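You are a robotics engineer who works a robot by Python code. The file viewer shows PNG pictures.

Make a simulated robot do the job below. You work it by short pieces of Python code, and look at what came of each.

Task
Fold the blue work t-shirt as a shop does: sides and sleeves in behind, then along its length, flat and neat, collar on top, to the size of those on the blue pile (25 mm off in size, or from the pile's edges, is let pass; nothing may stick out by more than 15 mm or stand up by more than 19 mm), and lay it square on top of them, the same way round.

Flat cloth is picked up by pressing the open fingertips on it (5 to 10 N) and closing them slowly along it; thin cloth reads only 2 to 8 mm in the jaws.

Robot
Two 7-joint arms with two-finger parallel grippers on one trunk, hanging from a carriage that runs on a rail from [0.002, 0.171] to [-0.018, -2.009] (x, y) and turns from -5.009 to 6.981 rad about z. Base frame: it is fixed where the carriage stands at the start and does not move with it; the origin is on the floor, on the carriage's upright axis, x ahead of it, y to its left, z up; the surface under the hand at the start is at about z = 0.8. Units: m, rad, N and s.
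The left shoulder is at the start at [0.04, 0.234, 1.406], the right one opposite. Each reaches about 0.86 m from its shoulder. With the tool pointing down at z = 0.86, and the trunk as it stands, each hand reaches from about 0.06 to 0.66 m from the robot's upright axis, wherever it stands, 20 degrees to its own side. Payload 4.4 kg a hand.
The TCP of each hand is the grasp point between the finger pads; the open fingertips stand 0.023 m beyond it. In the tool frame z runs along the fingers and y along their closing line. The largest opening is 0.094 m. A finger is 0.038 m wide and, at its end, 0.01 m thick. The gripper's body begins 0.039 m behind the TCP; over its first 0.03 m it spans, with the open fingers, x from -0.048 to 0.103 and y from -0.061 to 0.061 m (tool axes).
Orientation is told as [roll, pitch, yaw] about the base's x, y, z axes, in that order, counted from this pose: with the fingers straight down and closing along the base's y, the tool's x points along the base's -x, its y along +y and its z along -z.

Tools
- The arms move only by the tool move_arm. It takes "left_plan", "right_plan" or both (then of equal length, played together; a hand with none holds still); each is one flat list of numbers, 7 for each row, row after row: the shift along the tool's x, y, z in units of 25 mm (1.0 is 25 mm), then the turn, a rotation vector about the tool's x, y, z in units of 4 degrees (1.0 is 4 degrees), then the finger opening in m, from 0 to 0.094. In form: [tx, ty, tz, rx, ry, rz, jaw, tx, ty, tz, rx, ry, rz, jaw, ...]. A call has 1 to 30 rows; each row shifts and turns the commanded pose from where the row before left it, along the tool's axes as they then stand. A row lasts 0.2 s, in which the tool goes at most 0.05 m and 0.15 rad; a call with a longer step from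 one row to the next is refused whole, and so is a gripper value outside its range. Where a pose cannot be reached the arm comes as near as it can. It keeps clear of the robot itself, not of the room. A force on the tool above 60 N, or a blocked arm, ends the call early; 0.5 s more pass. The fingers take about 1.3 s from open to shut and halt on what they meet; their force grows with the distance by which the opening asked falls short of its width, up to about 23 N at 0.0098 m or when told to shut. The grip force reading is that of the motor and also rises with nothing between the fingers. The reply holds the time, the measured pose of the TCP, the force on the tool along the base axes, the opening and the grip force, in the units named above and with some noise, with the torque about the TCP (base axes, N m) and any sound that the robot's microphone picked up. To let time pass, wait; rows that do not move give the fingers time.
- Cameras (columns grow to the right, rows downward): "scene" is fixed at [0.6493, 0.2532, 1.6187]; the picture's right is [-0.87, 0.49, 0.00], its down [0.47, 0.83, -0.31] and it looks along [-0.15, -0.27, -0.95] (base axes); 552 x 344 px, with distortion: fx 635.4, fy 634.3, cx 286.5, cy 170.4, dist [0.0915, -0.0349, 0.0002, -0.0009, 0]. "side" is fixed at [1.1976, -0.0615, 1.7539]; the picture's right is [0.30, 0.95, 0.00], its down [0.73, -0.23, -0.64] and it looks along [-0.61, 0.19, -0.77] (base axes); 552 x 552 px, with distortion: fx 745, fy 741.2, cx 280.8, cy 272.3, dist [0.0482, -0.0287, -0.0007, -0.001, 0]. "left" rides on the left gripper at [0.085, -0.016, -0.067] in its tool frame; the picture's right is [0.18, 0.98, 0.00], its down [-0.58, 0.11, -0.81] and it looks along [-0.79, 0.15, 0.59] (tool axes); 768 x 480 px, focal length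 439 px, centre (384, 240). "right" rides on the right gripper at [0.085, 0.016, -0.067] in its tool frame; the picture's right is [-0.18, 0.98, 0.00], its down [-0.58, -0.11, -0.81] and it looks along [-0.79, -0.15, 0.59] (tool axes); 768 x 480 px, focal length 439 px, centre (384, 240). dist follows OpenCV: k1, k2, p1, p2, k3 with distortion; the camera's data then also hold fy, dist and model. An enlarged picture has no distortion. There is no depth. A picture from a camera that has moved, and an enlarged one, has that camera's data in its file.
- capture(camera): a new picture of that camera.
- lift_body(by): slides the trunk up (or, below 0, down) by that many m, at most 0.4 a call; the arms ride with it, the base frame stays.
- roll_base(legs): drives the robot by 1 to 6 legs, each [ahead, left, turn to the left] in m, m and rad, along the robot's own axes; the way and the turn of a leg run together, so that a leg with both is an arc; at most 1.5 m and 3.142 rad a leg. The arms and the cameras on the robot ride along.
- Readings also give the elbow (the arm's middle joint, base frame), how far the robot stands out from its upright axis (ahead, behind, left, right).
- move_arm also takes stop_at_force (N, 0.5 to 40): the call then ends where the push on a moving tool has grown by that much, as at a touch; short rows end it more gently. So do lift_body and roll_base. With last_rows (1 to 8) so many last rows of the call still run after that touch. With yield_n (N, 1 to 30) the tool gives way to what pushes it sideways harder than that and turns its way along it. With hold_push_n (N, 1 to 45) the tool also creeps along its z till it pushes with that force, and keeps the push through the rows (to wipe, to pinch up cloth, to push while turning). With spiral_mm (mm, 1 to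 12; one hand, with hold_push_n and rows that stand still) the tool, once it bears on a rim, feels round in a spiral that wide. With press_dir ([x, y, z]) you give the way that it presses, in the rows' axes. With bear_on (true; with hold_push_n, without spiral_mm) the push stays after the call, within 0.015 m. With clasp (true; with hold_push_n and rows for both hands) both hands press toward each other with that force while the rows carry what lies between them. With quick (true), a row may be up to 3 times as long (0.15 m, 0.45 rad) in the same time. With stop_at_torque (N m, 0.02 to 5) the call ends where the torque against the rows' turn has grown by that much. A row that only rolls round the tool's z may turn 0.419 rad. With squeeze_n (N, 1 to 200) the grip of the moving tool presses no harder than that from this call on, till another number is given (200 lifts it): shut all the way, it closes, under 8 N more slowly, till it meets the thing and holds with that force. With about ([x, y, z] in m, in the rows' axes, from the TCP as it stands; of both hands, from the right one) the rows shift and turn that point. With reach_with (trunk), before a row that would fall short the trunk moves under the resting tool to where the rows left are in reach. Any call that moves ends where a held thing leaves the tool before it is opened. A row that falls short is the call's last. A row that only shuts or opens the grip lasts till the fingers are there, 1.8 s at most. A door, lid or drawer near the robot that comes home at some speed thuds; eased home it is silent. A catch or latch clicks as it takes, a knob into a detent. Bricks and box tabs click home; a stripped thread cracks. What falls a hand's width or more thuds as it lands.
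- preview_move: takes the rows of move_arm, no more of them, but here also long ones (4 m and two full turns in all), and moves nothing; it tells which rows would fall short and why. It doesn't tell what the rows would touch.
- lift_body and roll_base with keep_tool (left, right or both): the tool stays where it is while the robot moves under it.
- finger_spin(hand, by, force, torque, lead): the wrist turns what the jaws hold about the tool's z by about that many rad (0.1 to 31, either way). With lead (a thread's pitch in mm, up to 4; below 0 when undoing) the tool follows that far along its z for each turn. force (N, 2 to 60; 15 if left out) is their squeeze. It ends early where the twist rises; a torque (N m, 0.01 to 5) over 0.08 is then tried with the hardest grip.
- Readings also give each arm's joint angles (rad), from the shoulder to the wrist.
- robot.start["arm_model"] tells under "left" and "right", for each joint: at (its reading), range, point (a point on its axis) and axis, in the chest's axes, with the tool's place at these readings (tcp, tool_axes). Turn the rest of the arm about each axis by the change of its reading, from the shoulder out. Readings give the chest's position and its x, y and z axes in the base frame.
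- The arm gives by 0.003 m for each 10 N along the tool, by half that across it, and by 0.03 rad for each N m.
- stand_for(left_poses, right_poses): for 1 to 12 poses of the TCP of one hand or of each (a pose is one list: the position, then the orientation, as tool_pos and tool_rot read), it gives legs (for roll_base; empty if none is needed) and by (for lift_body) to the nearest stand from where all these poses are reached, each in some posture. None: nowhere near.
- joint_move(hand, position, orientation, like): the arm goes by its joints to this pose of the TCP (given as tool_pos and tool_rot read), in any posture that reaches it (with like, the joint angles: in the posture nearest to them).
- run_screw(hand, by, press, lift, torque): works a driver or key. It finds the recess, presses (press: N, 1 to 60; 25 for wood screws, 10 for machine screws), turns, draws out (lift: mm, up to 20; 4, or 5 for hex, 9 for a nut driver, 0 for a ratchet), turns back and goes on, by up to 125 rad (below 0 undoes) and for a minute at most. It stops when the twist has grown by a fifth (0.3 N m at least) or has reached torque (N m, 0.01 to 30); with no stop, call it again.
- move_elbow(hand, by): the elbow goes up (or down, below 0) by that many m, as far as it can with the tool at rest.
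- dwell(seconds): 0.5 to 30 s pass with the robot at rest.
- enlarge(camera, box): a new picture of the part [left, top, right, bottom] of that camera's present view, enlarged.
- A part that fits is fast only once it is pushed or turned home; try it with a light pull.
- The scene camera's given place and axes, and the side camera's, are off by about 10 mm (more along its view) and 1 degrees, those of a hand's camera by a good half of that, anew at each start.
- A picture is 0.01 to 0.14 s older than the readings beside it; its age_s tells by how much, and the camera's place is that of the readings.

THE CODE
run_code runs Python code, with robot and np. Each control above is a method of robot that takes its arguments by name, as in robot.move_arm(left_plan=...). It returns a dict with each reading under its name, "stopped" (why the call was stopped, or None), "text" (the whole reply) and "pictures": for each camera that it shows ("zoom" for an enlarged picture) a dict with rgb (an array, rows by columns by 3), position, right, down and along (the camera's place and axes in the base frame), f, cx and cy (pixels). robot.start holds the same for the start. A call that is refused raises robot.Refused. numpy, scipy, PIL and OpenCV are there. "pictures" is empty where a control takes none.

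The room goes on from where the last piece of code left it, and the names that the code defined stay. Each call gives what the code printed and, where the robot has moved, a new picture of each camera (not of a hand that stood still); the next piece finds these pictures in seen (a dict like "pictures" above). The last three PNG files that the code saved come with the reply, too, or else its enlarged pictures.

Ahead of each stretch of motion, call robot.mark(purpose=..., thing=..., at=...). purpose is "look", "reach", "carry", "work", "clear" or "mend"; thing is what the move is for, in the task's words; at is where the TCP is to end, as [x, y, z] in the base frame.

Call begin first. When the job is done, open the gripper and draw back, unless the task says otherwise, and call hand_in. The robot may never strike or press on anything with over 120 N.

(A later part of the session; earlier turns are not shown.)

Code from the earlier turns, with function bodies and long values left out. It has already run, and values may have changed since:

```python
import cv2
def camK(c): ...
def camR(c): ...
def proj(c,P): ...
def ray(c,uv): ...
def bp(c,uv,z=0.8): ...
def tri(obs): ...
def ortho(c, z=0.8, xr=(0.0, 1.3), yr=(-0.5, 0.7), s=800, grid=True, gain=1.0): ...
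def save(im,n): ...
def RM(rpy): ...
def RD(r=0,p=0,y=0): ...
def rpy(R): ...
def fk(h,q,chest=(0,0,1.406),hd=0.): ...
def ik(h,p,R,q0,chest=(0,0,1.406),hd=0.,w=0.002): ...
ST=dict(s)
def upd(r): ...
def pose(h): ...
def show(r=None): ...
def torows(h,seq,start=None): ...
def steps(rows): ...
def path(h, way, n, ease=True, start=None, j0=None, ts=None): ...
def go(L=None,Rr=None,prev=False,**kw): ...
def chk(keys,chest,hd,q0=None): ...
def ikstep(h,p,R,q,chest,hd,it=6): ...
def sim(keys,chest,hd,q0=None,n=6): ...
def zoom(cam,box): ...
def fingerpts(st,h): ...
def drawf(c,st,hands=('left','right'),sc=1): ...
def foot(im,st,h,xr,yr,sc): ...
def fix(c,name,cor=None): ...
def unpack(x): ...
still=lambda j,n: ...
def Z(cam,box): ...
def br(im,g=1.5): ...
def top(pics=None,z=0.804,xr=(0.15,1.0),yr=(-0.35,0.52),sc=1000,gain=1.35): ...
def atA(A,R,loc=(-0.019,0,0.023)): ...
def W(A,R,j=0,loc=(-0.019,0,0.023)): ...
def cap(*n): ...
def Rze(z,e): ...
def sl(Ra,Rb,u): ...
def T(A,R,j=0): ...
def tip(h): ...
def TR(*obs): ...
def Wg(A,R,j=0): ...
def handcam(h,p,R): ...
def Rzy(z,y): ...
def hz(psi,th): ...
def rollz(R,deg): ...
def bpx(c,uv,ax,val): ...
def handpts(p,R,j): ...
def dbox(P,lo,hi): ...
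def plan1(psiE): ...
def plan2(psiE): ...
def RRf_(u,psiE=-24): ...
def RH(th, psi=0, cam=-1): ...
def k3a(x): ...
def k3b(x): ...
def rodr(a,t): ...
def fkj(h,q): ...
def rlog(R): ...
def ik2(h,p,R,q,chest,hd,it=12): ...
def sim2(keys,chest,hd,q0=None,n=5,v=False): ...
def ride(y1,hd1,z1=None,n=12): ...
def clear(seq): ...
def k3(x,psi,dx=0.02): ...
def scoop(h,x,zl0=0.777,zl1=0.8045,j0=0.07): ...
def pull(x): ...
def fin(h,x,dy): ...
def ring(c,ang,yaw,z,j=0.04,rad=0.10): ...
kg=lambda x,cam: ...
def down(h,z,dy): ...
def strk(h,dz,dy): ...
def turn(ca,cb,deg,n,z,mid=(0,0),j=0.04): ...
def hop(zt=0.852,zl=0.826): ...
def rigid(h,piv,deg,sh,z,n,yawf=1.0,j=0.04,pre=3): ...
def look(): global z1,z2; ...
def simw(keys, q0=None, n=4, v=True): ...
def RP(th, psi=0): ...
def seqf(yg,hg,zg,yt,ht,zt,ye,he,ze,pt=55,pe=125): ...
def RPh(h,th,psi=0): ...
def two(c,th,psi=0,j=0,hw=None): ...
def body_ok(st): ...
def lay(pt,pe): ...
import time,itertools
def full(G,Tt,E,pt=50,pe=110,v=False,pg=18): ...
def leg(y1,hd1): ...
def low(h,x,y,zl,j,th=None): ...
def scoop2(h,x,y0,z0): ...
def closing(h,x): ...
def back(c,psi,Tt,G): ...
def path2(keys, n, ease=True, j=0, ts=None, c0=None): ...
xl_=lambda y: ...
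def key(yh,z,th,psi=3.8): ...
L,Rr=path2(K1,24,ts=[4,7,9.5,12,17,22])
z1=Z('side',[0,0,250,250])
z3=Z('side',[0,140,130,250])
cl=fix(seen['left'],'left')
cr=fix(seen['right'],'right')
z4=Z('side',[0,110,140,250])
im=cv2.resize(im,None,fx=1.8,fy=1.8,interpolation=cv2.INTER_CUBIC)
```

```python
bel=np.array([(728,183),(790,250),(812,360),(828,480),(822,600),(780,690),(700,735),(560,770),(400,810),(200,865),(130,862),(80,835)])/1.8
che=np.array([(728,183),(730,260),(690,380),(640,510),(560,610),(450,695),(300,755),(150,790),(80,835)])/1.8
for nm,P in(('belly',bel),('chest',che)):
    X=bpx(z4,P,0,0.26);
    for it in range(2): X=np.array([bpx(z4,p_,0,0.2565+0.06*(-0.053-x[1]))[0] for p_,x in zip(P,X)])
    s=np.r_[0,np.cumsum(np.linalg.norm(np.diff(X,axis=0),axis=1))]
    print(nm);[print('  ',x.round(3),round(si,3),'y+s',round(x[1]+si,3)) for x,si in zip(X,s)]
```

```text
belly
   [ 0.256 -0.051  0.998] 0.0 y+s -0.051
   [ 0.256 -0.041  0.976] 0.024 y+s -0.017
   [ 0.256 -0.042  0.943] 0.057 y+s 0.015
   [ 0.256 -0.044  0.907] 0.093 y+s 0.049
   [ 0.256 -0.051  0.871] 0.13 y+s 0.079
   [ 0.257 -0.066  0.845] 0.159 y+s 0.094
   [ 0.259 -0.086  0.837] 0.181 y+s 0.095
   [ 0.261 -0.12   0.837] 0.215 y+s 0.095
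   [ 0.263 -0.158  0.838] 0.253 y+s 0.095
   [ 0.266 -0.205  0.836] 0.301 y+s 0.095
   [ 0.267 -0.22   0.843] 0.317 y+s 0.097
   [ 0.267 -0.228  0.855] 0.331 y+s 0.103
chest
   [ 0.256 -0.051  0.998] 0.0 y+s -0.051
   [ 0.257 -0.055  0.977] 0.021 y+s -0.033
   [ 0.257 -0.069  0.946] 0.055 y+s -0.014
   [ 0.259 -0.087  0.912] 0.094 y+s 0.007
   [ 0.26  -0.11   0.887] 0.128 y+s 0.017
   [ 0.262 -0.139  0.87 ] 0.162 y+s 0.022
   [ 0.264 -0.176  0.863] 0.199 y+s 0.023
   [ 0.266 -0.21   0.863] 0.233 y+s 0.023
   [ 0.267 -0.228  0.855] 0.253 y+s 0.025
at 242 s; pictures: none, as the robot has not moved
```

```python
K2=[key(-0.11,1.049,70),key(-0.168,1.10,60),key(-0.208,1.128,54),key(-0.232,1.136,51),key(-0.239,1.134,50)]
L,Rr=path2(K2,17,ts=[4,8,11.5,14.5,17])
p=go(L,Rr,prev=True)
if 'every row' in p['text']:
    robot.mark(purpose='mend',thing='blue work t-shirt',at=[float(v) for v in Rr[-1][0]])
    r=go(L,Rr)
    z3=Z('side',[0,140,100,250]);save(br(z3['rgb'],1.8),'a.png')
```

```text
{'left_plan': (np.float64(0.0272), np.float64(0.058), 17), 'right_plan': (np.float64(0.0272), np.float64(0.058), 17)}
every row is in reach
{'left_plan': (np.float64(0.0272), np.float64(0.058), 17), 'right_plan': (np.float64(0.0272), np.float64(0.058), 17)}
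t 246.5 stopped None base [-0.0054, -0.7445, 1.291] chest [-0.0068, -0.7445, 1.1722]
  left [0.0259, -0.2736, 1.1508] [39.9, 0.2, 3.4] F [0.7, 1.3, 0.7] w 0.0073 g 22.9 elb [-0.283, -0.294, 1.302] q [1.97, 0.508, -1.67, 2.185, 1.274, -1.737, 0.389]
  right [0.2371, -0.2585, 1.1524] [-40.1, 0.0, -176.4] F [3.6, -1.7, -3.9] w 0.0073 g 23.2 elb [0.475, -0.498, 1.089] q [1.264, 0.506, -0.86, 2.042, -2.199, 1.77, 2.407]
at 247 s; pictures: scene, right, left, side, a.png
```

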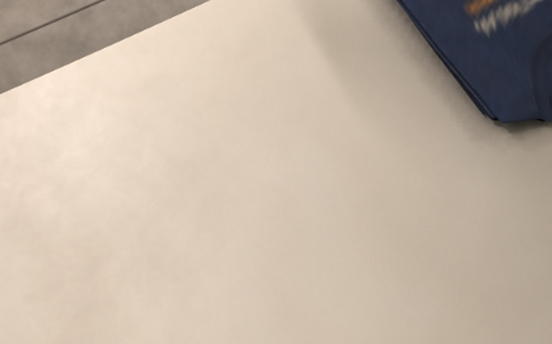

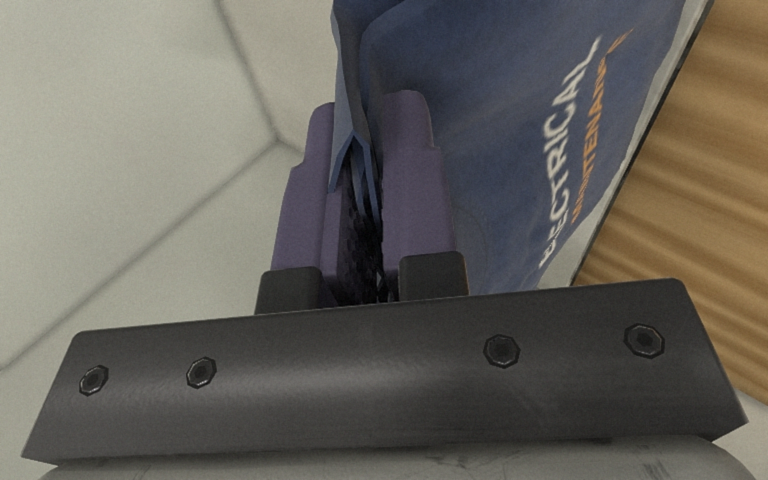

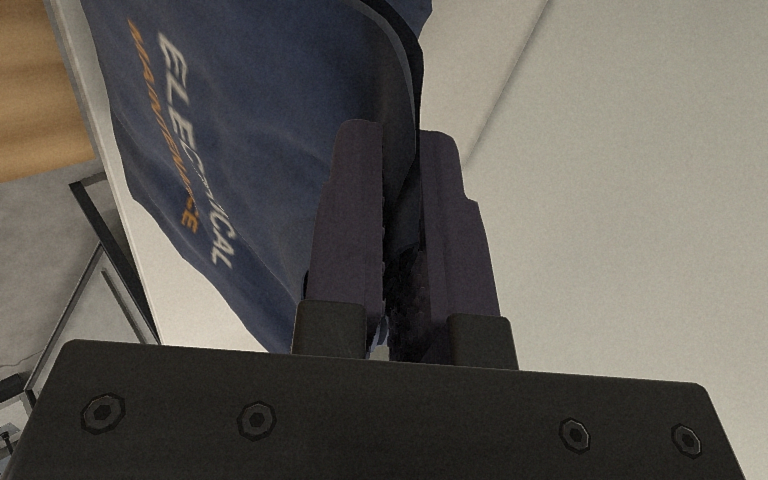

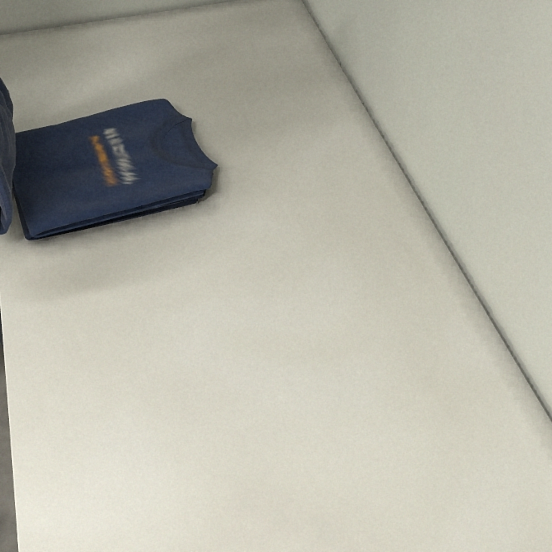

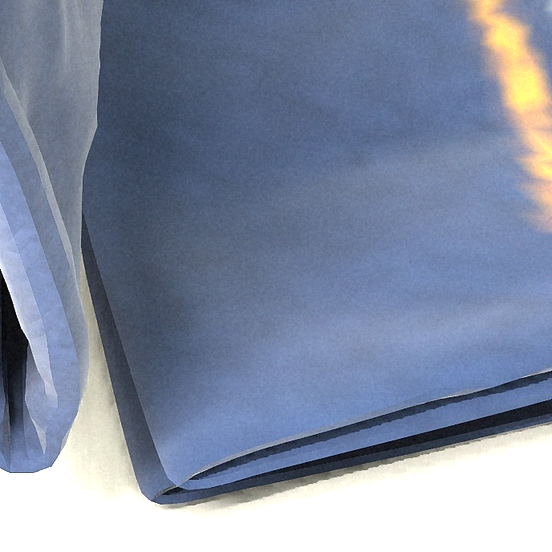

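```python
print(tip('left').round(4),tip('right').round(4),ST['time_s'])
z3=Z('side',[0,140,100,250]);save(br(z3['rgb'],1.8),'a.png')
for uv in [(25,472),(55,463),(80,400),(83,330),(0,465)]: print(uv,bpx(z3,uv,0,0.268).round(4))
print('pile end',bpx(z3,(172,482),0,0.27).round(4),bpx(z3,(155,500),0,0.262).round(4))
```

```text
[ 0.025  -0.2589  1.1331] [ 0.2362 -0.2437  1.1348] 246.5
(25, 472) [[ 0.268  -0.2447  0.8456]]
(55, 463) [[ 0.268  -0.2347  0.8468]]
(80, 400) [[ 0.268  -0.2201  0.8723]]
(83, 330) [[ 0.268  -0.2114  0.9019]]
(0, 465) [[ 0.268  -0.2512  0.851 ]]
pile end [[ 0.27   -0.2015  0.8291]] [[ 0.262  -0.21    0.8144]]
at 249 s; pictures: a.png
```

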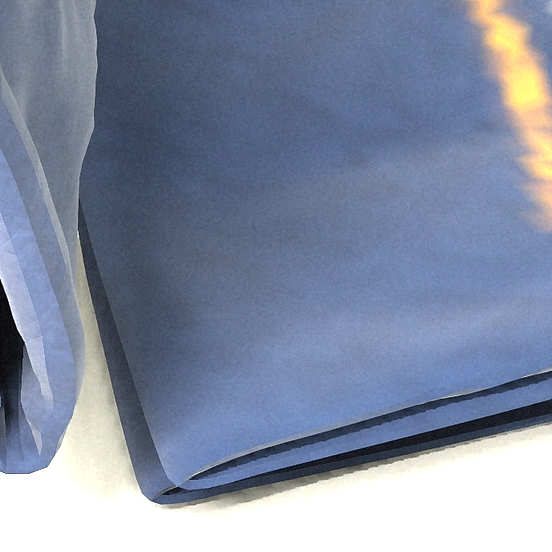

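```python
def kt(y,z,th,psi=3.8): return ((xl_(max(y,-0.213)),y,z),th,psi)
K3=[kt(-0.237,1.121,51),kt(-0.225,1.115,53),kt(-0.211,1.109,56),kt(-0.187,1.095,60),kt(-0.128,1.046,70),kt(-0.066,1.0,80)]
L,Rr=path2(K3,22,ts=[3,5.5,8,11,16.5,22])
p=go(L,Rr,prev=True)
if 'every row' in p['text']:
    robot.mark(purpose='carry',thing='blue work t-shirt',at=[0.219,0.076,0.87])
    r=go(L,Rr)
    z4=Z('side',[0,110,140,250]);im=br(z4['rgb'],1.7).copy()
    t=tip('right');uv=proj(z4,np.array([[0.2565,t[1]+0.002,t[2]]]))[0];cv2.circle(im,tuple(int(v) for v in uv),3,(255,0,0),-1);print(uv*1.8,t)
    save(cv2.resize(im,None,fx=1.8,fy=1.8,interpolation=cv2.INTER_CUBIC),'a.png')
```

```text
{'left_plan': (np.float64(0.0196), np.float64(0.043), 22), 'right_plan': (np.float64(0.0196), np.float64(0.043), 22)}
every row is in reach
{'left_plan': (np.float64(0.0196), np.float64(0.043), 22), 'right_plan': (np.float64(0.0196), np.float64(0.043), 22)}
t 253.7 stopped None base [-0.0054, -0.7445, 1.291] chest [-0.0067, -0.7444, 1.1738]
  left [0.0146, -0.0763, 1.0231] [10.3, -0.1, 4.1] F [-0.7, 0.8, 0.1] w 0.0073 g 22.7 elb [-0.266, -0.269, 1.199] q [1.655, 0.482, -1.689, 1.351, 1.492, -1.447, -0.342]
  right [0.2263, -0.063, 1.0226] [-9.9, -0.2, -175.9] F [0.1, -4.3, -3.1] w 0.007 g 23.3 elb [0.305, -0.405, 1.132] q [1.417, -0.003, -1.045, 0.695, -2.121, 1.602, 1.819]
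[699.99974734 180.64414665] [ 0.225949   -0.05905582  0.99994343]
at 254 s; pictures: scene, right, left, side, a.png
```

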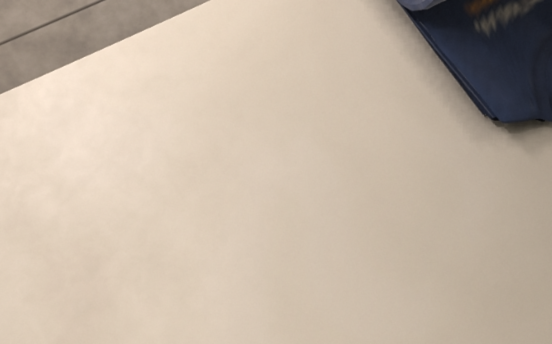

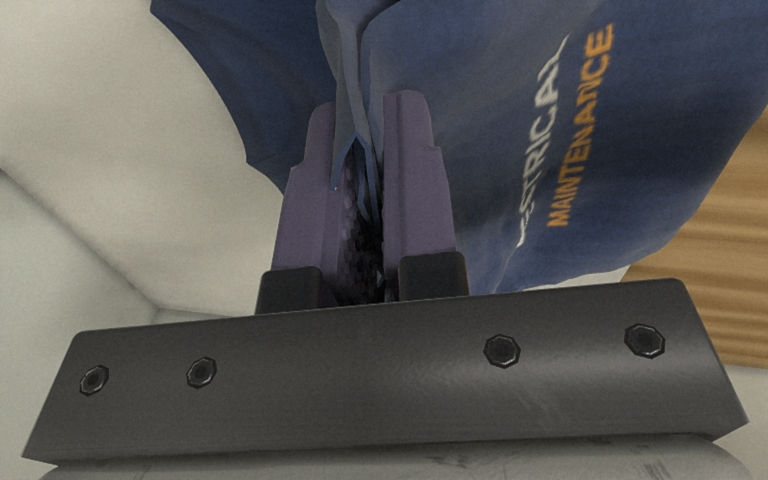

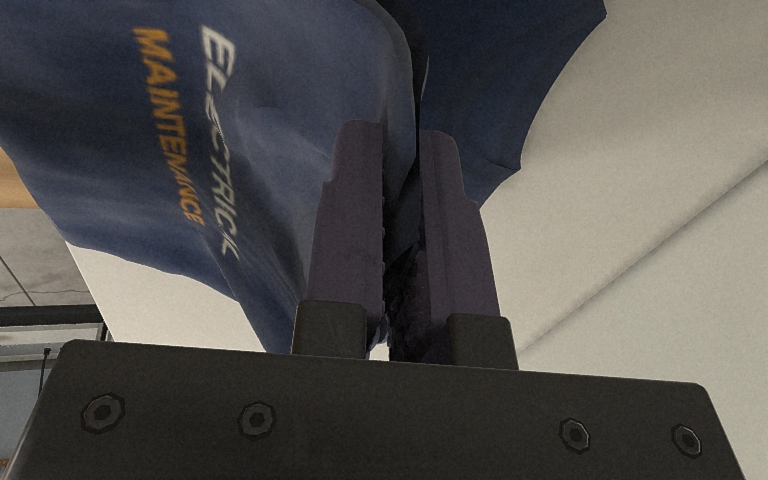

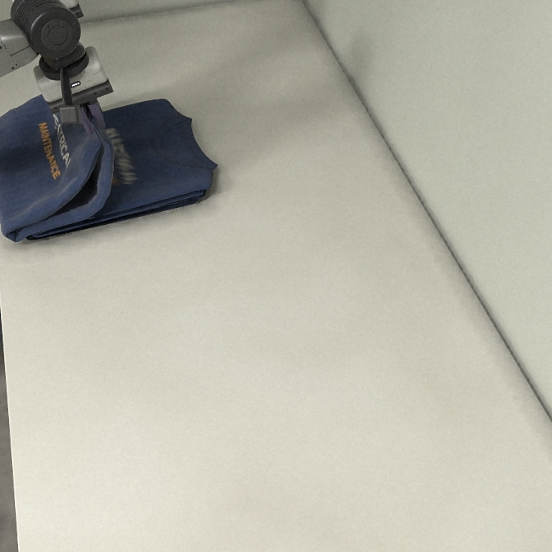

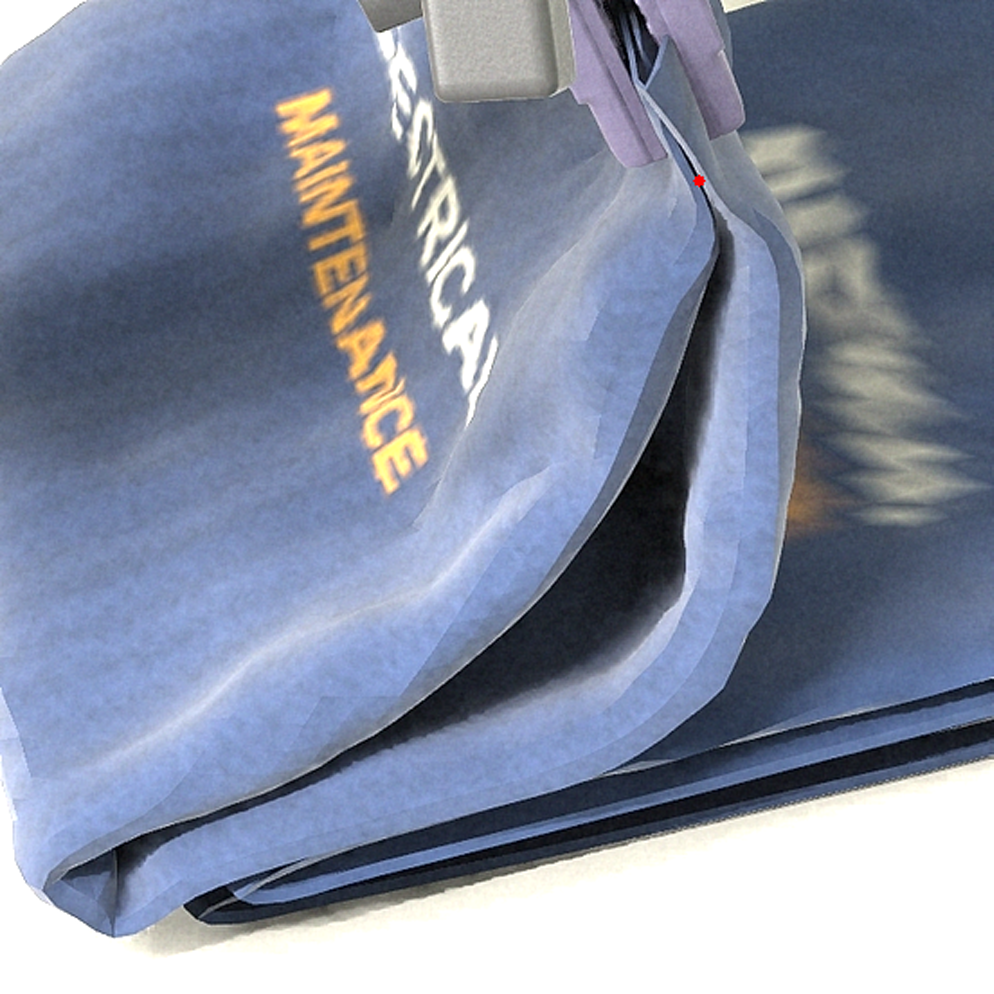

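```python
bel=np.array([(700,181),(762,245),(780,360),(765,480),(745,600),(690,690),(620,752),(530,785),(400,815),(250,868),(170,905),(110,925),(50,890)])/1.8
che=np.array([(700,181),(700,260),(650,380),(590,510),(510,610),(410,705),(280,780),(130,840),(50,890)])/1.8
for nm,P in(('belly',bel),('chest',che)):
    X=bpx(z4,P,0,0.26);
    for it in range(2): X=np.array([bpx(z4,p_,0,0.2565+0.06*(-0.053-x[1]))[0] for p_,x in zip(P,X)])
    s=np.r_[0,np.cumsum(np.linalg.norm(np.diff(X,axis=0),axis=1))]
    print(nm,[(round(float(x[1]),3),round(float(x[2]),3),round(float(x[1]+si),3)) for x,si in zip(X,s)],s[-1].round(3))
cur=(ST['chest position'][1],ST['robot x, y, heading'][2],ST['chest position'][2])
for pe in (125,135,145,155):
  out=[]
  for ye,he,ze in itertools.product((-0.46,-0.42,-0.38,-0.34,-0.30),(1.291,1.4,1.5,1.6),(1.1738,)):
    E=(ye,he,ze)
    ks=[two((0.118,-0.01,0.965),95,4),two((0.115,0.04,0.91),(95+pe)/2+5,4.2),two((0.112,0.068,0.856),pe,4.5),two((0.109,0.125,0.86),pe,4.5)]
    s2,w=simw([E+('k','k')]+[E+k for k in ks],n=5,v=False);out.append((round(float(w[1]-5*w[0]),3),E[:2],w))
  out.sort(key=lambda r:-r[0]);print(pe,*out[:4],sep='\n  ')
```

```text
belly [(-0.057, 1.0, -0.057), (-0.047, 0.979, -0.024), (-0.049, 0.946, 0.008), (-0.058, 0.912, 0.034), (-0.069, 0.877, 0.06), (-0.086, 0.853, 0.072), (-0.106, 0.838, 0.077), (-0.128, 0.835, 0.077), (-0.158, 0.836, 0.077), (-0.195, 0.831, 0.078), (-0.215, 0.826, 0.078), (-0.229, 0.824, 0.078), (-0.239, 0.84, 0.087)] 0.326
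chest [(-0.057, 1.0, -0.057), (-0.061, 0.979, -0.039), (-0.078, 0.949, -0.022), (-0.098, 0.915, -0.003), (-0.121, 0.891, 0.008), (-0.149, 0.87, 0.015), (-0.182, 0.856, 0.018), (-0.218, 0.849, 0.018), (-0.239, 0.84, 0.02)] 0.259
125
  (0.176, (-0.46, 1.5), array([ 0.   ,  0.176, -0.035, -0.313]))
  (0.16, (-0.42, 1.4), array([ 0.   ,  0.16 ,  0.029, -0.317]))
  (0.102, (-0.42, 1.291), array([ 0.002,  0.112,  0.053, -0.317]))
  (0.083, (-0.42, 1.5), array([ 0.   ,  0.083,  0.006, -0.316]))
135
  (0.083, (-0.42, 1.5), array([ 0.   ,  0.083,  0.006, -0.316]))
  (0.042, (-0.38, 1.291), array([ 0.   ,  0.042,  0.095, -0.32 ]))
  (0.031, (-0.38, 1.4), array([ 0.   ,  0.031,  0.071, -0.319]))
  (0.008, (-0.42, 1.6), array([ 0.   ,  0.008, -0.009, -0.314]))
145
  (-0.014, (-0.38, 1.4), array([ 0.003,  0.001,  0.071, -0.319]))
  (-0.059, (-0.34, 1.291), array([ 0.012,  0.001,  0.137, -0.321]))
  (-0.094, (-0.42, 1.5), array([ 0.019,  0.001,  0.006, -0.316]))
  (-0.094, (-0.38, 1.5), array([ 0.019,  0.001,  0.048, -0.318]))
155
  (-0.124, (-0.38, 1.5), array([ 0.025,  0.001,  0.048, -0.319]))
  (-0.174, (-0.34, 1.291), array([ 0.035,  0.001,  0.137, -0.322]))
  (-0.204, (-0.34, 1.4), array([ 0.041,  0.001,  0.113, -0.322]))
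  (-0.229, (-0.38, 1.4), array([ 0.046,  0.001,  0.071, -0.319]))
at 254 s; pictures: none, as the robot has not moved
```

```python
K4=[kt(-0.03,0.966,90,4),kt(0.01,0.926,102,4.2),kt(0.045,0.886,113,4.4),kt(0.067,0.855,118,4.5)]
ks=[two(*k) for k in K4]+[two((0.110,0.105,0.852),92,4),two((0.108,0.135,0.852),92,4),two((0.106,0.15,0.90),92,4)]
out=[]
for ye,he in itertools.product((-0.52,-0.50,-0.48,-0.46,-0.44),(1.2,1.291,1.4,1.5,1.6,1.7)):
    E=(ye,he,1.1738);s2,w=simw([E+('k','k')]+[E+k for k in ks],n=5,v=False);out.append((round(float(w[1]-5*w[0]),3),E[:2],w))
out.sort(key=lambda r:-r[0]);print(*out[:12],sep='\n')
E=out[0][1]+(1.1738,);s2,w=simw([E+('k','k')]+[E+k for k in ks],n=5)
```

```text
(0.211, (-0.52, 1.4), array([ 0.   ,  0.211, -0.066, -0.311]))
(0.211, (-0.52, 1.5), array([ 0.   ,  0.211, -0.089, -0.309]))
(0.211, (-0.48, 1.291), array([ 0.   ,  0.211, -0.007, -0.315]))
(0.21, (-0.5, 1.4), array([ 0.   ,  0.21 , -0.047, -0.313]))
(0.209, (-0.52, 1.6), array([ 0.   ,  0.209, -0.114, -0.307]))
(0.208, (-0.5, 1.5), array([ 0.   ,  0.208, -0.069, -0.311]))
(0.208, (-0.48, 1.4), array([ 0.   ,  0.208, -0.028, -0.314]))
(0.208, (-0.46, 1.291), array([ 0.   ,  0.208,  0.011, -0.316]))
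(0.207, (-0.5, 1.6), array([ 0.   ,  0.207, -0.094, -0.309]))
(0.206, (-0.48, 1.5), array([ 0.   ,  0.206, -0.049, -0.313]))
(0.206, (-0.46, 1.4), array([ 0.   ,  0.206, -0.01 , -0.315]))
(0.204, (-0.46, 1.5), array([ 0.   ,  0.204, -0.03 , -0.314]))
l [-0.52  1.4   1.17] [ 0.018 -0.077  1.023] [-0.01  0.18 -0.98] err 0.000 mar 0.46 q [ 1.69  0.46 -1.68  2.06  1.47 -1.52  0.28] elb [-0.3  -0.07  1.21]
r [-0.52  1.4   1.17] [ 0.229 -0.063  1.023] [-0.02  0.17 -0.98] err 0.000 mar 0.21 q [ 1.27  0.68 -1.17  2.01 -1.85  1.76  2.56] elb [ 0.5  -0.26  1.09]
l [-0.52  1.4   1.17] [ 0.012 -0.037  0.989] [ 0.  0. -1.] err 0.000 mar 0.49 q [ 1.61  0.48 -1.68  1.86  1.58 -1.47  0.05] elb [-0.31 -0.07  1.18]
r [-0.52  1.4   1.17] [ 0.224 -0.023  0.989] [ 0.  0. -1.] err 0.000 mar 0.26 q [ 1.37  0.59 -1.35  1.75 -1.72  1.7   2.46] elb [ 0.47 -0.23  1.11]
l [-0.52  1.4   1.17] [0.009 0.007 0.948] [ 0.02 -0.21 -0.98] err 0.000 mar 0.52 q [ 1.51  0.44 -1.67  1.57  1.72 -1.49 -0.21] elb [-0.3  -0.07  1.15]
r [-0.52  1.4   1.17] [0.221 0.023 0.948] [ 0.02 -0.21 -0.98] err 0.000 mar 0.30 q [ 1.41  0.44 -1.51  1.38 -1.57  1.7   2.27] elb [ 0.42 -0.2   1.12]
l [-0.52  1.4   1.17] [0.007 0.046 0.907] [ 0.03 -0.39 -0.92] err 0.000 mar 0.44 q [ 1.42  0.35 -1.66  1.24  1.85 -1.56 -0.45] elb [-0.26 -0.07  1.12]
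r [-0.52  1.4   1.17] [0.218 0.062 0.907] [ 0.03 -0.39 -0.92] err 0.000 mar 0.26 q [ 1.43  0.22 -1.67  0.91 -1.43  1.75  2.02] elb [ 0.35 -0.17  1.12]
l [-0.52  1.4   1.17] [0.005 0.069 0.875] [ 0.04 -0.47 -0.88] err 0.000 mar 0.39 q [ 1.37  0.26 -1.68  0.98  1.9  -1.61 -0.62] elb [-0.23 -0.07  1.1 ]
r [-0.52  1.4   1.17] [0.217 0.086 0.875] [ 0.04 -0.47 -0.88] err 0.000 mar 0.21 q [ 1.38 -0.04 -1.81  0.36 -1.34  1.8   1.72] elb [ 0.25 -0.15  1.1 ]
l [-0.52  1.4   1.17] [0.004 0.098 0.875] [ 0.   -0.03 -1.  ] err 0.000 mar 0.46 q [ 1.45  0.33 -1.78  1.23  1.58 -1.32 -0.42] elb [-0.26 -0.07  1.12]
r [-0.52  1.4   1.17] [0.216 0.113 0.875] [ 0.   -0.03 -1.  ] err 0.000 mar 0.32 q [ 1.46  0.22 -1.82  0.93 -1.48  1.32  2.04] elb [ 0.35 -0.17  1.13]
l [-0.52  1.4   1.17] [0.002 0.128 0.875] [ 0.   -0.03 -1.  ] err 0.000 mar 0.68 q [ 1.44  0.28 -1.76  1.07  1.6  -1.33 -0.54] elb [-0.24 -0.07  1.12]
r [-0.52  1.4   1.17] [0.214 0.143 0.875] [ 0.   -0.03 -1.  ] err 0.000 mar 0.50 q [ 1.43  0.1  -1.8   0.65 -1.45  1.35  1.88] elb [ 0.3  -0.16  1.12]
l [-0.52  1.4   1.17] [0.    0.143 0.923] [ 0.   -0.03 -1.  ] err 0.000 mar 0.61 q [ 1.51  0.28 -1.74  1.04  1.64 -1.4  -0.57] elb [-0.24 -0.07  1.14]
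r [-0.52  1.4   1.17] [0.212 0.158 0.923] [ 0.   -0.03 -1.  ] err 0.000 mar 0.45 q [ 1.49  0.05 -1.78  0.56 -1.43  1.43  1.83] elb [ 0.29 -0.15  1.14]
at 254 s; pictures: none, as the robot has not moved
```

```python
robot.mark(purpose='carry',thing='blue work t-shirt',at=[0.217,0.086,0.875])
r=upd(robot.move_elbow(hand='left',by=0.10));show(r)
E=(-0.50,1.45,ST['chest position'][2])
s2,w=simw([E+('k','k')]+[E+k for k in ks[:4]],n=5);print(w)
```

```text
t 256.3 stopped None base [-0.0054, -0.7445, 1.291] chest [-0.0067, -0.7444, 1.1731]
  left [0.0143, -0.0762, 1.0236] [10.4, -0.1, 4.2] F [-0.9, 0.6, 0.6] w 0.0073 g 22.9 elb [-0.229, -0.287, 1.299] q [1.986, 0.347, -2.288, 1.351, 1.939, -1.077, -0.398]
  right [0.2263, -0.0632, 1.0225] [-10.0, -0.2, -175.9] F [0.4, -3.5, -3.0] w 0.007 g 23.0 elb [0.305, -0.405, 1.131] q [1.417, -0.002, -1.044, 0.696, -2.121, 1.604, 1.82]
l [-0.5   1.45  1.17] [ 0.018 -0.076  1.024] [-0.01  0.18 -0.98] err 0.000 mar 0.29 q [ 2.15  0.23 -2.17  2.07  1.72 -1.    0.29] elb [-0.25 -0.11  1.36]
r [-0.5   1.45  1.17] [ 0.229 -0.063  1.022] [-0.02  0.17 -0.98] err 0.000 mar 0.21 q [ 1.25  0.78 -1.15  2.13 -1.82  1.76  2.63] elb [ 0.51 -0.24  1.1 ]
l [-0.5   1.45  1.17] [ 0.012 -0.037  0.989] [ 0.  0. -1.] err 0.000 mar 0.40 q [ 1.99  0.29 -2.15  1.88  1.86 -1.05  0.02] elb [-0.27 -0.08  1.31]
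r [-0.5   1.45  1.17] [ 0.224 -0.023  0.989] [ 0.  0. -1.] err 0.000 mar 0.26 q [ 1.35  0.7  -1.34  1.87 -1.71  1.7   2.53] elb [ 0.48 -0.22  1.11]
l [-0.5   1.45  1.17] [0.009 0.007 0.948] [ 0.02 -0.21 -0.98] err 0.000 mar 0.43 q [ 1.81  0.3  -2.1   1.6   2.03 -1.16 -0.28] elb [-0.27 -0.07  1.24]
r [-0.5   1.45  1.17] [0.221 0.023 0.948] [ 0.02 -0.21 -0.98] err 0.000 mar 0.30 q [ 1.4   0.56 -1.5   1.53 -1.57  1.7   2.36] elb [ 0.44 -0.18  1.12]
l [-0.5   1.45  1.17] [0.007 0.046 0.907] [ 0.03 -0.39 -0.92] err 0.000 mar 0.47 q [ 1.64  0.24 -2.06  1.27  2.17 -1.33 -0.53] elb [-0.25 -0.06  1.19]
r [-0.5   1.45  1.17] [0.218 0.062 0.907] [ 0.03 -0.39 -0.92] err 0.000 mar 0.28 q [ 1.42  0.37 -1.65  1.13 -1.42  1.73  2.14] elb [ 0.38 -0.15  1.12]
l [-0.5   1.45  1.17] [0.005 0.069 0.875] [ 0.04 -0.47 -0.88] err 0.000 mar 0.51 q [ 1.54  0.17 -2.05  1.03  2.22 -1.43 -0.68] elb [-0.22 -0.06  1.15]
r [-0.5   1.45  1.17] [0.217 0.086 0.875] [ 0.04 -0.47 -0.88] err 0.000 mar 0.27 q [ 1.41  0.21 -1.78  0.81 -1.33  1.74  1.96] elb [ 0.33 -0.13  1.11]
[ 0.     0.209 -0.056 -0.274]
at 257 s; pictures: scene, side
```

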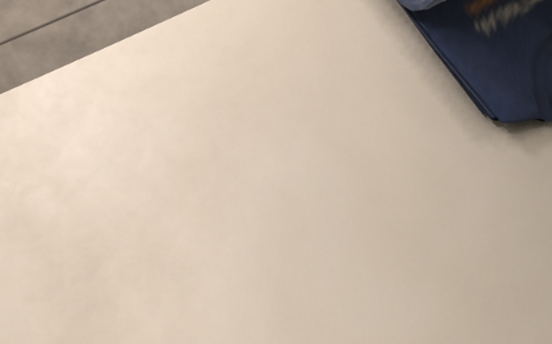

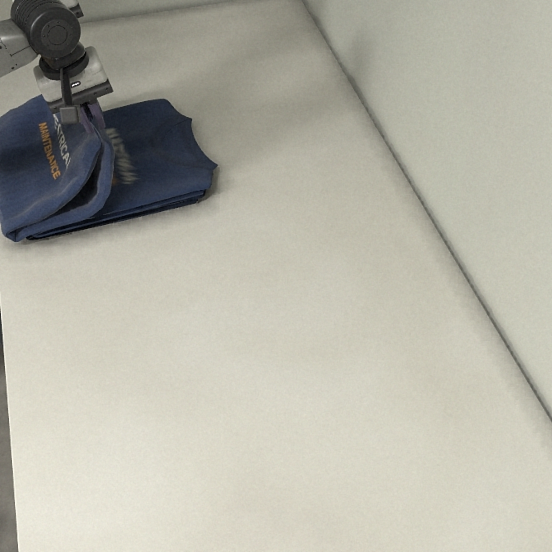

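```python
lg=leg(-0.485,1.42);print(lg)
r=upd(robot.roll_base(legs=[lg],keep_tool='both'));show(r)
print(tip('left').round(4),tip('right').round(4))
```

```text
[0.25409582984669576, 0.05312937479853852, 0.129]
t 262.8 stopped None base [-0.0038, -0.4837, 1.419] chest [-0.0038, -0.486, 1.1729]
  left [0.0175, -0.0775, 1.0236] [10.3, -0.3, 3.9] F [2.1, 0.9, 0.6] w 0.0073 g 22.9 elb [-0.237, -0.102, 1.388] q [2.239, 0.213, -2.25, 2.145, 1.749, -0.897, 0.346]
  right [0.2295, -0.0657, 1.0222] [-9.6, 0.0, -176.2] F [1.8, -0.7, -2.0] w 0.007 g 23.2 elb [0.479, -0.239, 1.027] q [1.025, 0.639, -0.866, 2.149, -1.937, 2.004, 2.574]
[ 0.0173 -0.0734  1.001 ] [ 0.2292 -0.0619  0.9995]
at 263 s; pictures: scene, side
```

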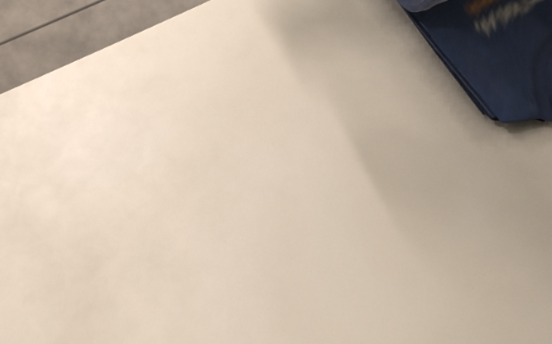

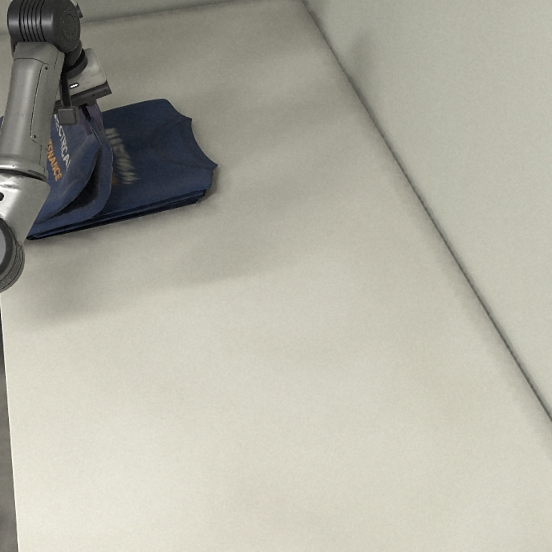

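```python
K4=[kt(-0.03,0.966,90,4),kt(0.01,0.926,102,4.2),kt(0.045,0.886,114,4.4),kt(0.067,0.856,122,4.5)]
L,Rr=path2(K4,18)
print(clear(L),clear(Rr),sep='\n')
p=go(L,Rr,prev=True)
o,sc=sim2({'left':L[2::4]+[L[-1]],'right':Rr[2::4]+[Rr[-1]]},ST['chest position'],ST['robot x, y, heading'][2],v=True)
```

```text
table: finger 0.050 body 0.080 | pile 0.009 | wall 0.248 | board 0.297 rows [17 17 17 17  2]
table: finger 0.050 body 0.080 | pile 0.009 | wall 0.232 | board 0.305 rows [17 17 17 17  0]
{'left_plan': (np.float64(0.0152), np.float64(0.054), 18), 'right_plan': (np.float64(0.0153), np.float64(0.054), 18)}
every row is in reach
  l [ 0.015 -0.058  1.007] [-0.01  0.09 -1.  ] err 0.000 max 0.000 margin 0.36 q [ 2.12  0.28 -2.2   2.06  1.79 -0.97  0.21] elb [-0.26 -0.08  1.35]
  l [ 0.011 -0.018  0.972] [ 0.01 -0.09 -1.  ] err 0.000 max 0.000 margin 0.41 q [ 1.94  0.33 -2.16  1.85  1.92 -1.05 -0.06] elb [-0.27 -0.06  1.29]
  l [0.008 0.025 0.931] [ 0.02 -0.3  -0.95] err 0.000 max 0.000 margin 0.46 q [ 1.76  0.33 -2.11  1.55  2.1  -1.19 -0.35] elb [-0.27 -0.04  1.22]
  l [0.006 0.057 0.893] [ 0.04 -0.46 -0.89] err 0.000 max 0.000 margin 0.50 q [ 1.61  0.27 -2.07  1.25  2.22 -1.35 -0.57] elb [-0.25 -0.04  1.17]
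  l [0.005 0.071 0.876] [ 0.04 -0.53 -0.85] err 0.000 max 0.000 margin 0.51 q [ 1.54  0.22 -2.06  1.09  2.27 -1.44 -0.66] elb [-0.23 -0.04  1.15]
  r [ 0.226 -0.045  1.007] [-0.01  0.09 -1.  ] err 0.000 max 0.000 margin 0.28 q [ 1.32  0.72 -1.27  2.04 -1.76  1.73  2.61] elb [ 0.5  -0.23  1.11]
  r [ 0.222 -0.003  0.972] [ 0.01 -0.09 -1.  ] err 0.000 max 0.000 margin 0.31 q [ 1.38  0.62 -1.42  1.76 -1.65  1.69  2.48] elb [ 0.47 -0.2   1.12]
  r [0.22  0.041 0.931] [ 0.02 -0.3  -0.95] err 0.000 max 0.000 margin 0.29 q [ 1.41  0.46 -1.56  1.4  -1.5   1.71  2.29] elb [ 0.42 -0.16  1.12]
  r [0.218 0.074 0.893] [ 0.04 -0.46 -0.89] err 0.000 max 0.000 margin 0.25 q [ 1.42  0.27 -1.72  1.   -1.36  1.76  2.07] elb [ 0.36 -0.13  1.11]
  r [0.217 0.087 0.876] [ 0.04 -0.53 -0.85] err 0.000 max 0.000 margin 0.23 q [ 1.43  0.15 -1.87  0.75 -1.23  1.78  1.93] elb [ 0.32 -0.12  1.11]
at 263 s; pictures: scene, side
```

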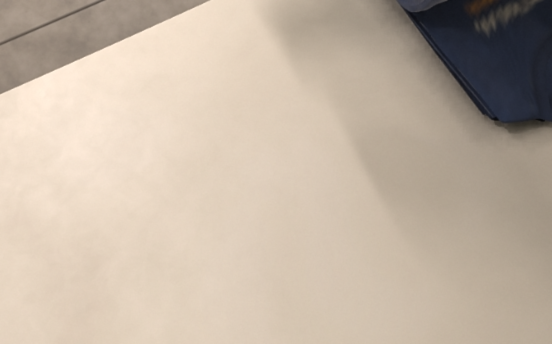

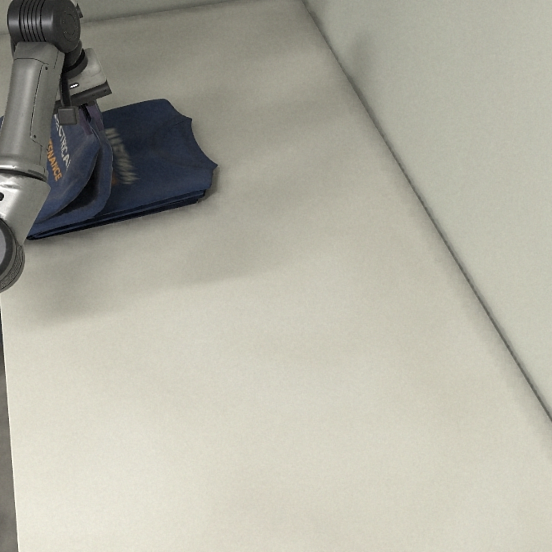

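```python
K4=[kt(-0.03,0.966,90,4),kt(0.01,0.926,104,4.2),kt(0.045,0.886,118,4.4),kt(0.066,0.855,128,4.5)]
L,Rr=path2(K4,18)
p=go(L,Rr,prev=True)
if 'every row' in p['text']:
    robot.mark(purpose='carry',thing='blue work t-shirt',at=[float(v) for v in Rr[-1][0]])
    r=go(L,Rr)
    z1=Z('side',[0,30,260,290]);save(br(z1['rgb']),'a.png')
    print(tip('left').round(4),tip('right').round(4))
```

```text
{'left_plan': (np.float64(0.0149), np.float64(0.062), 18), 'right_plan': (np.float64(0.015), np.float64(0.062), 18)}
every row is in reach
{'left_plan': (np.float64(0.0149), np.float64(0.062), 18), 'right_plan': (np.float64(0.015), np.float64(0.062), 18)}
t 267.4 stopped None base [-0.0038, -0.4837, 1.419] chest [-0.0041, -0.4862, 1.1725]
  left [0.0051, 0.0707, 0.8736] [-37.8, 0.1, 4.5] F [0.6, 1.4, 0.3] w 0.0073 g 23.1 elb [-0.219, -0.036, 1.135] q [1.508, 0.202, -2.051, 0.995, 2.339, -1.536, -0.712]
  right [0.2163, 0.088, 0.8729] [37.9, 0.1, -175.7] F [1.5, -1.0, -1.1] w 0.007 g 22.9 elb [0.279, -0.121, 1.083] q [1.337, 0.052, -1.662, 0.518, -1.436, 1.962, 1.831]
[0.0062 0.0566 0.8554] [0.2174 0.0739 0.8547]
at 268 s; pictures: scene, right, left, side, a.png
```

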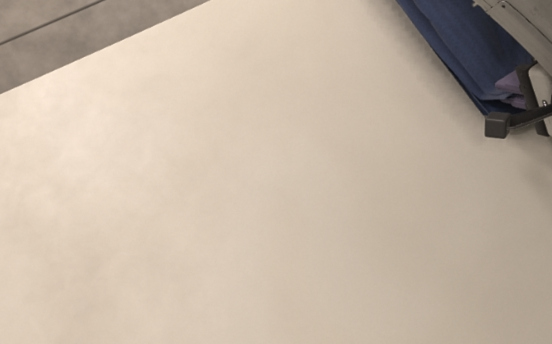

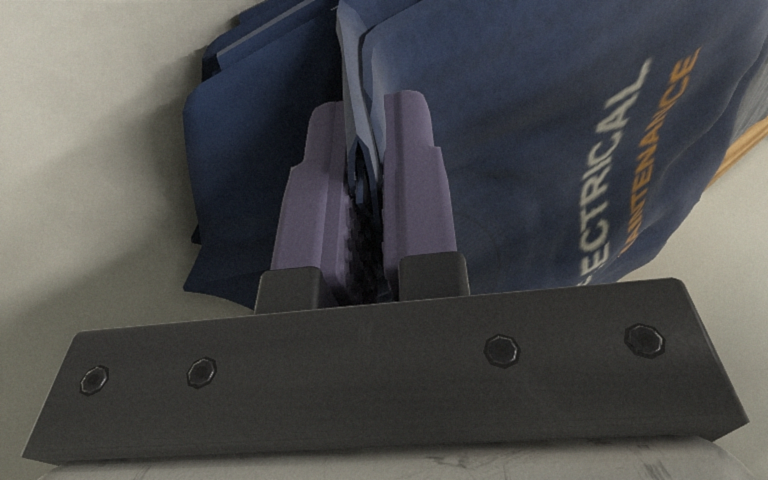

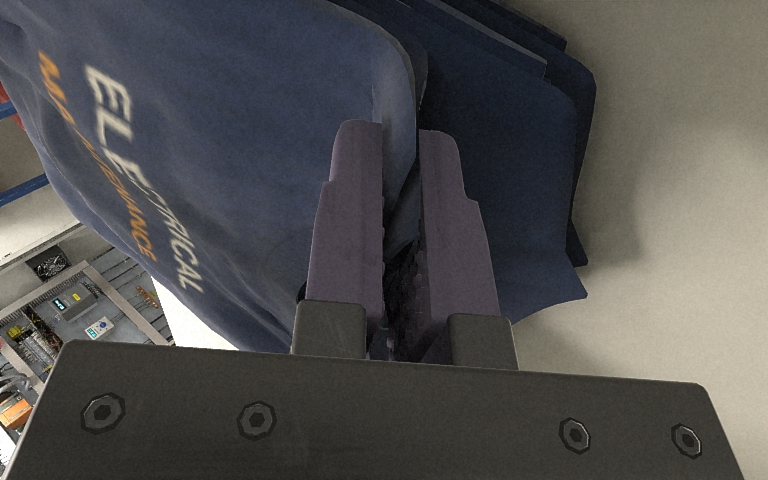

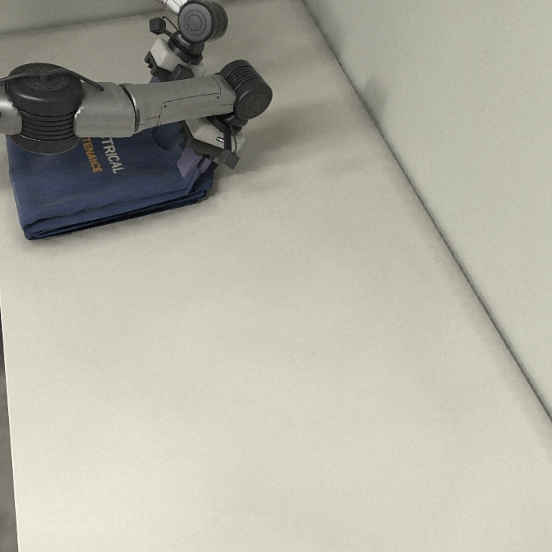

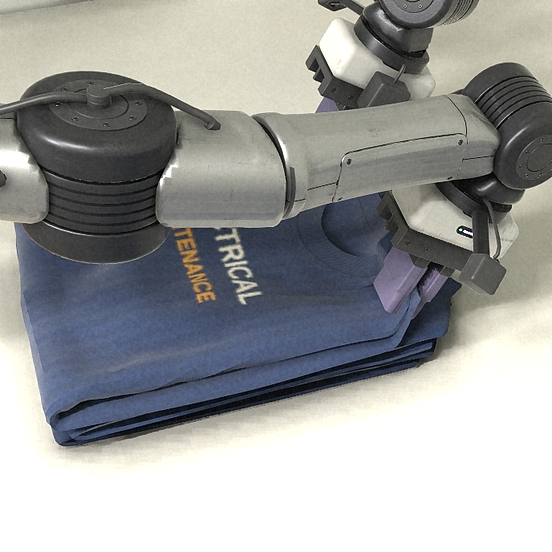

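```python
a=Z('left',[270,0,620,300]);b=Z('right',[170,0,480,300]);z5=Z('side',[0,140,240,260])
save(br(a['rgb'],2.6),'a.png');save(br(b['rgb'],2.2),'b.png');save(cv2.resize(br(z5['rgb'],1.6),None,fx=2,fy=2,interpolation=cv2.INTER_CUBIC),'c.png')
```

```text
at 273 s; pictures: a.png, b.png, c.png
```

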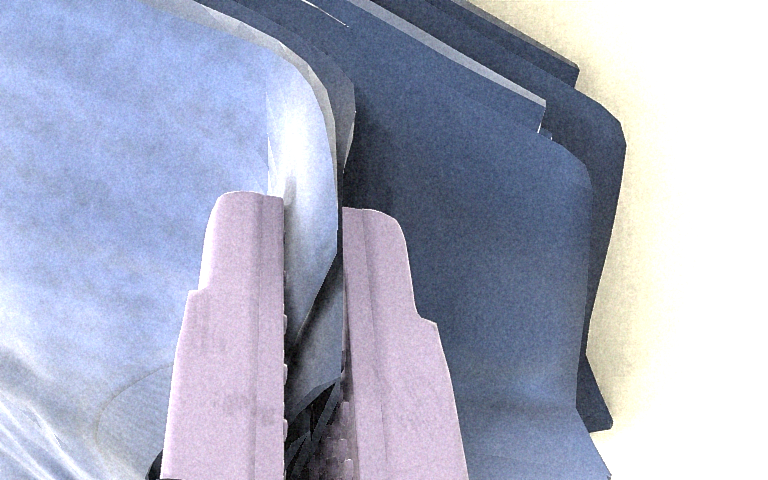

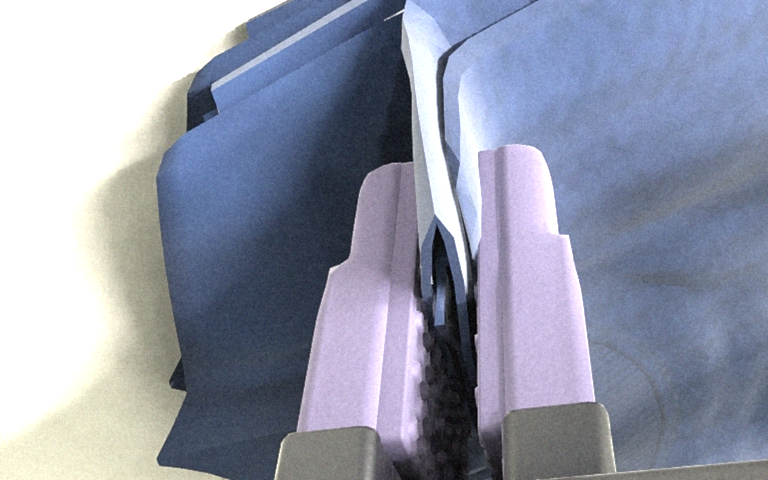

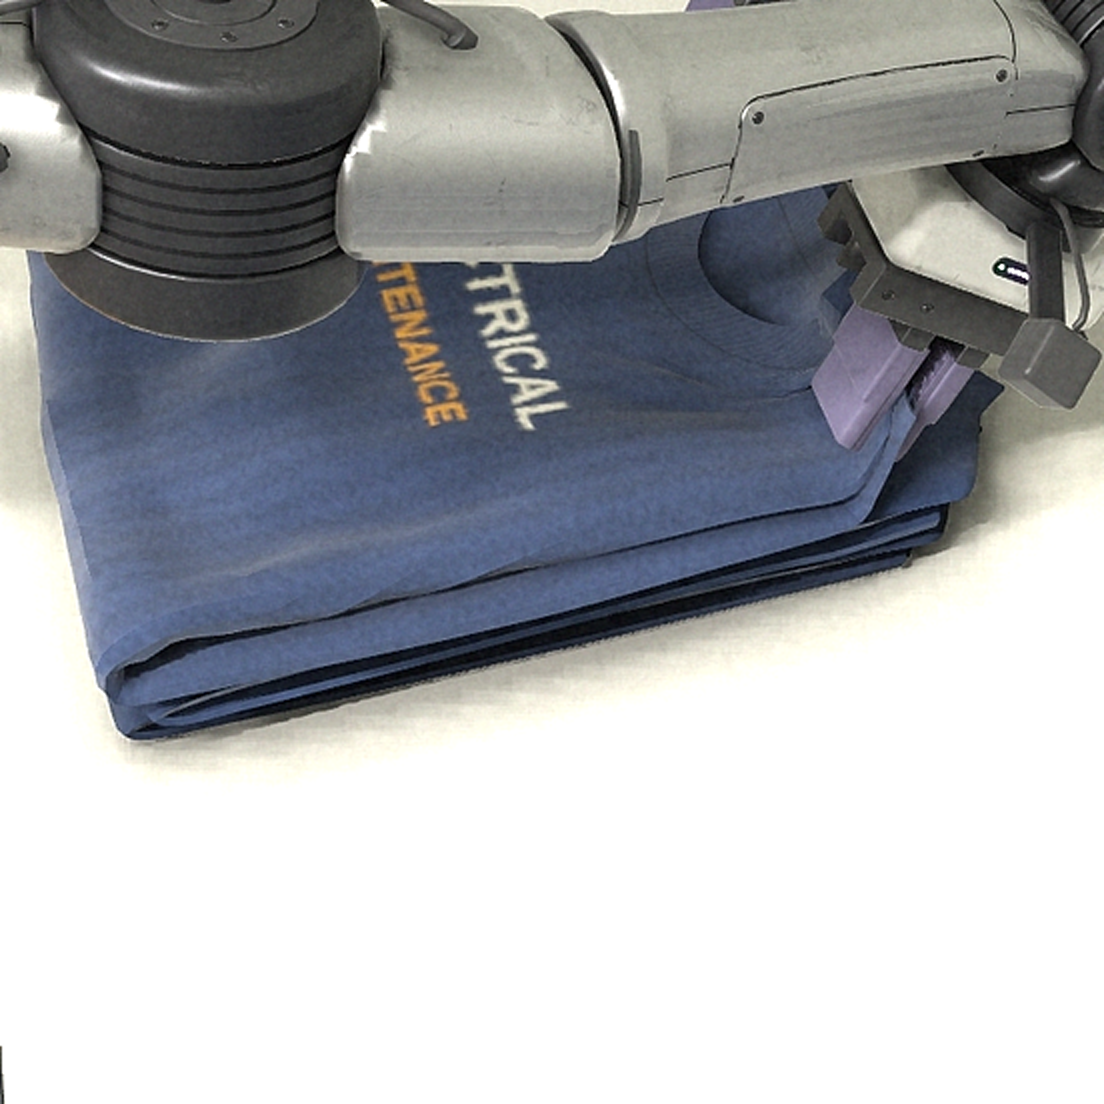

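```python
PS=4.5;fw=np.array([-np.sin(np.radians(PS)),np.cos(np.radians(PS)),0]);up=np.array([0,0,1.])
def rear(h,P,th,w,j=None):
    a=np.radians(th-90);nf=fw*np.cos(a)-up*np.sin(a)
    return T(np.array(P)+nf*w/2,RPh(h,th,PS),w if j is None else j)
P0={h:tip(h)-(fw*np.cos(np.radians(38))-up*np.sin(np.radians(38)))*0.0037 for h in('left','right')};print(P0)
cm=[0.012,0.018,0.025,0.033,0.042,0.051,0.059,0.065,0.065,0.065];ws=[0.008,0.014,0.021,0.029,0.038,0.047,0.055,0.062,0.065,0.065]
ths=[127,123,117,111,105,101,97,94,93,93];zs=[0.8572,0.857,0.857,0.8568,0.8564,0.8558,0.855,0.8545,0.854,0.854]
L,Rr=[[rear(h,(P0[h][0],P0[h][1]+0.0002*i,z),th,w,j) for i,(j,w,th,z) in enumerate(zip(cm,ws,ths,zs))] for h in('left','right')]
print(clear([(a,b,w) for (a,b,_),w in zip(Rr,ws)]))
p=go(L,Rr,prev=True)
if 'every row' in p['text']:
    robot.mark(purpose='clear',thing='blue work t-shirt',at=[float(v) for v in Rr[-1][0]])
    r=go(L,Rr)
    z5=Z('side',[0,60,250,260]);save(cv2.resize(br(z5['rgb'],1.6),None,fx=2,fy=2,interpolation=cv2.INTER_CUBIC),'c.png')
```

```text
{'left': array([0.00640541, 0.05373277, 0.85770816]), 'right': array([0.21761723, 0.07101547, 0.85702227])}
table: finger 0.042 body 0.072 | pile 0.001 | wall 0.221 | board 0.342 rows [3 0 3 0 7]
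{'left_plan': (np.float64(0.0034), np.float64(0.105), 10), 'right_plan': (np.float64(0.0034), np.float64(0.105), 10)}
every row is in reach
{'left_plan': (np.float64(0.0034), np.float64(0.105), 10), 'right_plan': (np.float64(0.0034), np.float64(0.105), 10)}
t 279.3 stopped None base [-0.0038, -0.4837, 1.419] chest [-0.0042, -0.4861, 1.1737]
  left [0.0027, 0.0897, 0.8749] [-3.2, -0.1, 4.4] F [0.3, 3.8, -0.3] w 0.065 g 0.1 elb [-0.249, -0.035, 1.198] q [1.684, 0.279, -2.175, 1.407, 1.862, -1.049, -0.337]
  right [0.2151, 0.1063, 0.8754] [3.2, -0.3, -175.2] F [0.9, -2.6, -1.6] w 0.0645 g 0.2 elb [0.394, -0.151, 1.1] q [1.37, 0.37, -1.621, 1.197, -1.665, 1.431, 2.168]
at 279 s; pictures: scene, right, left, side, c.png
```

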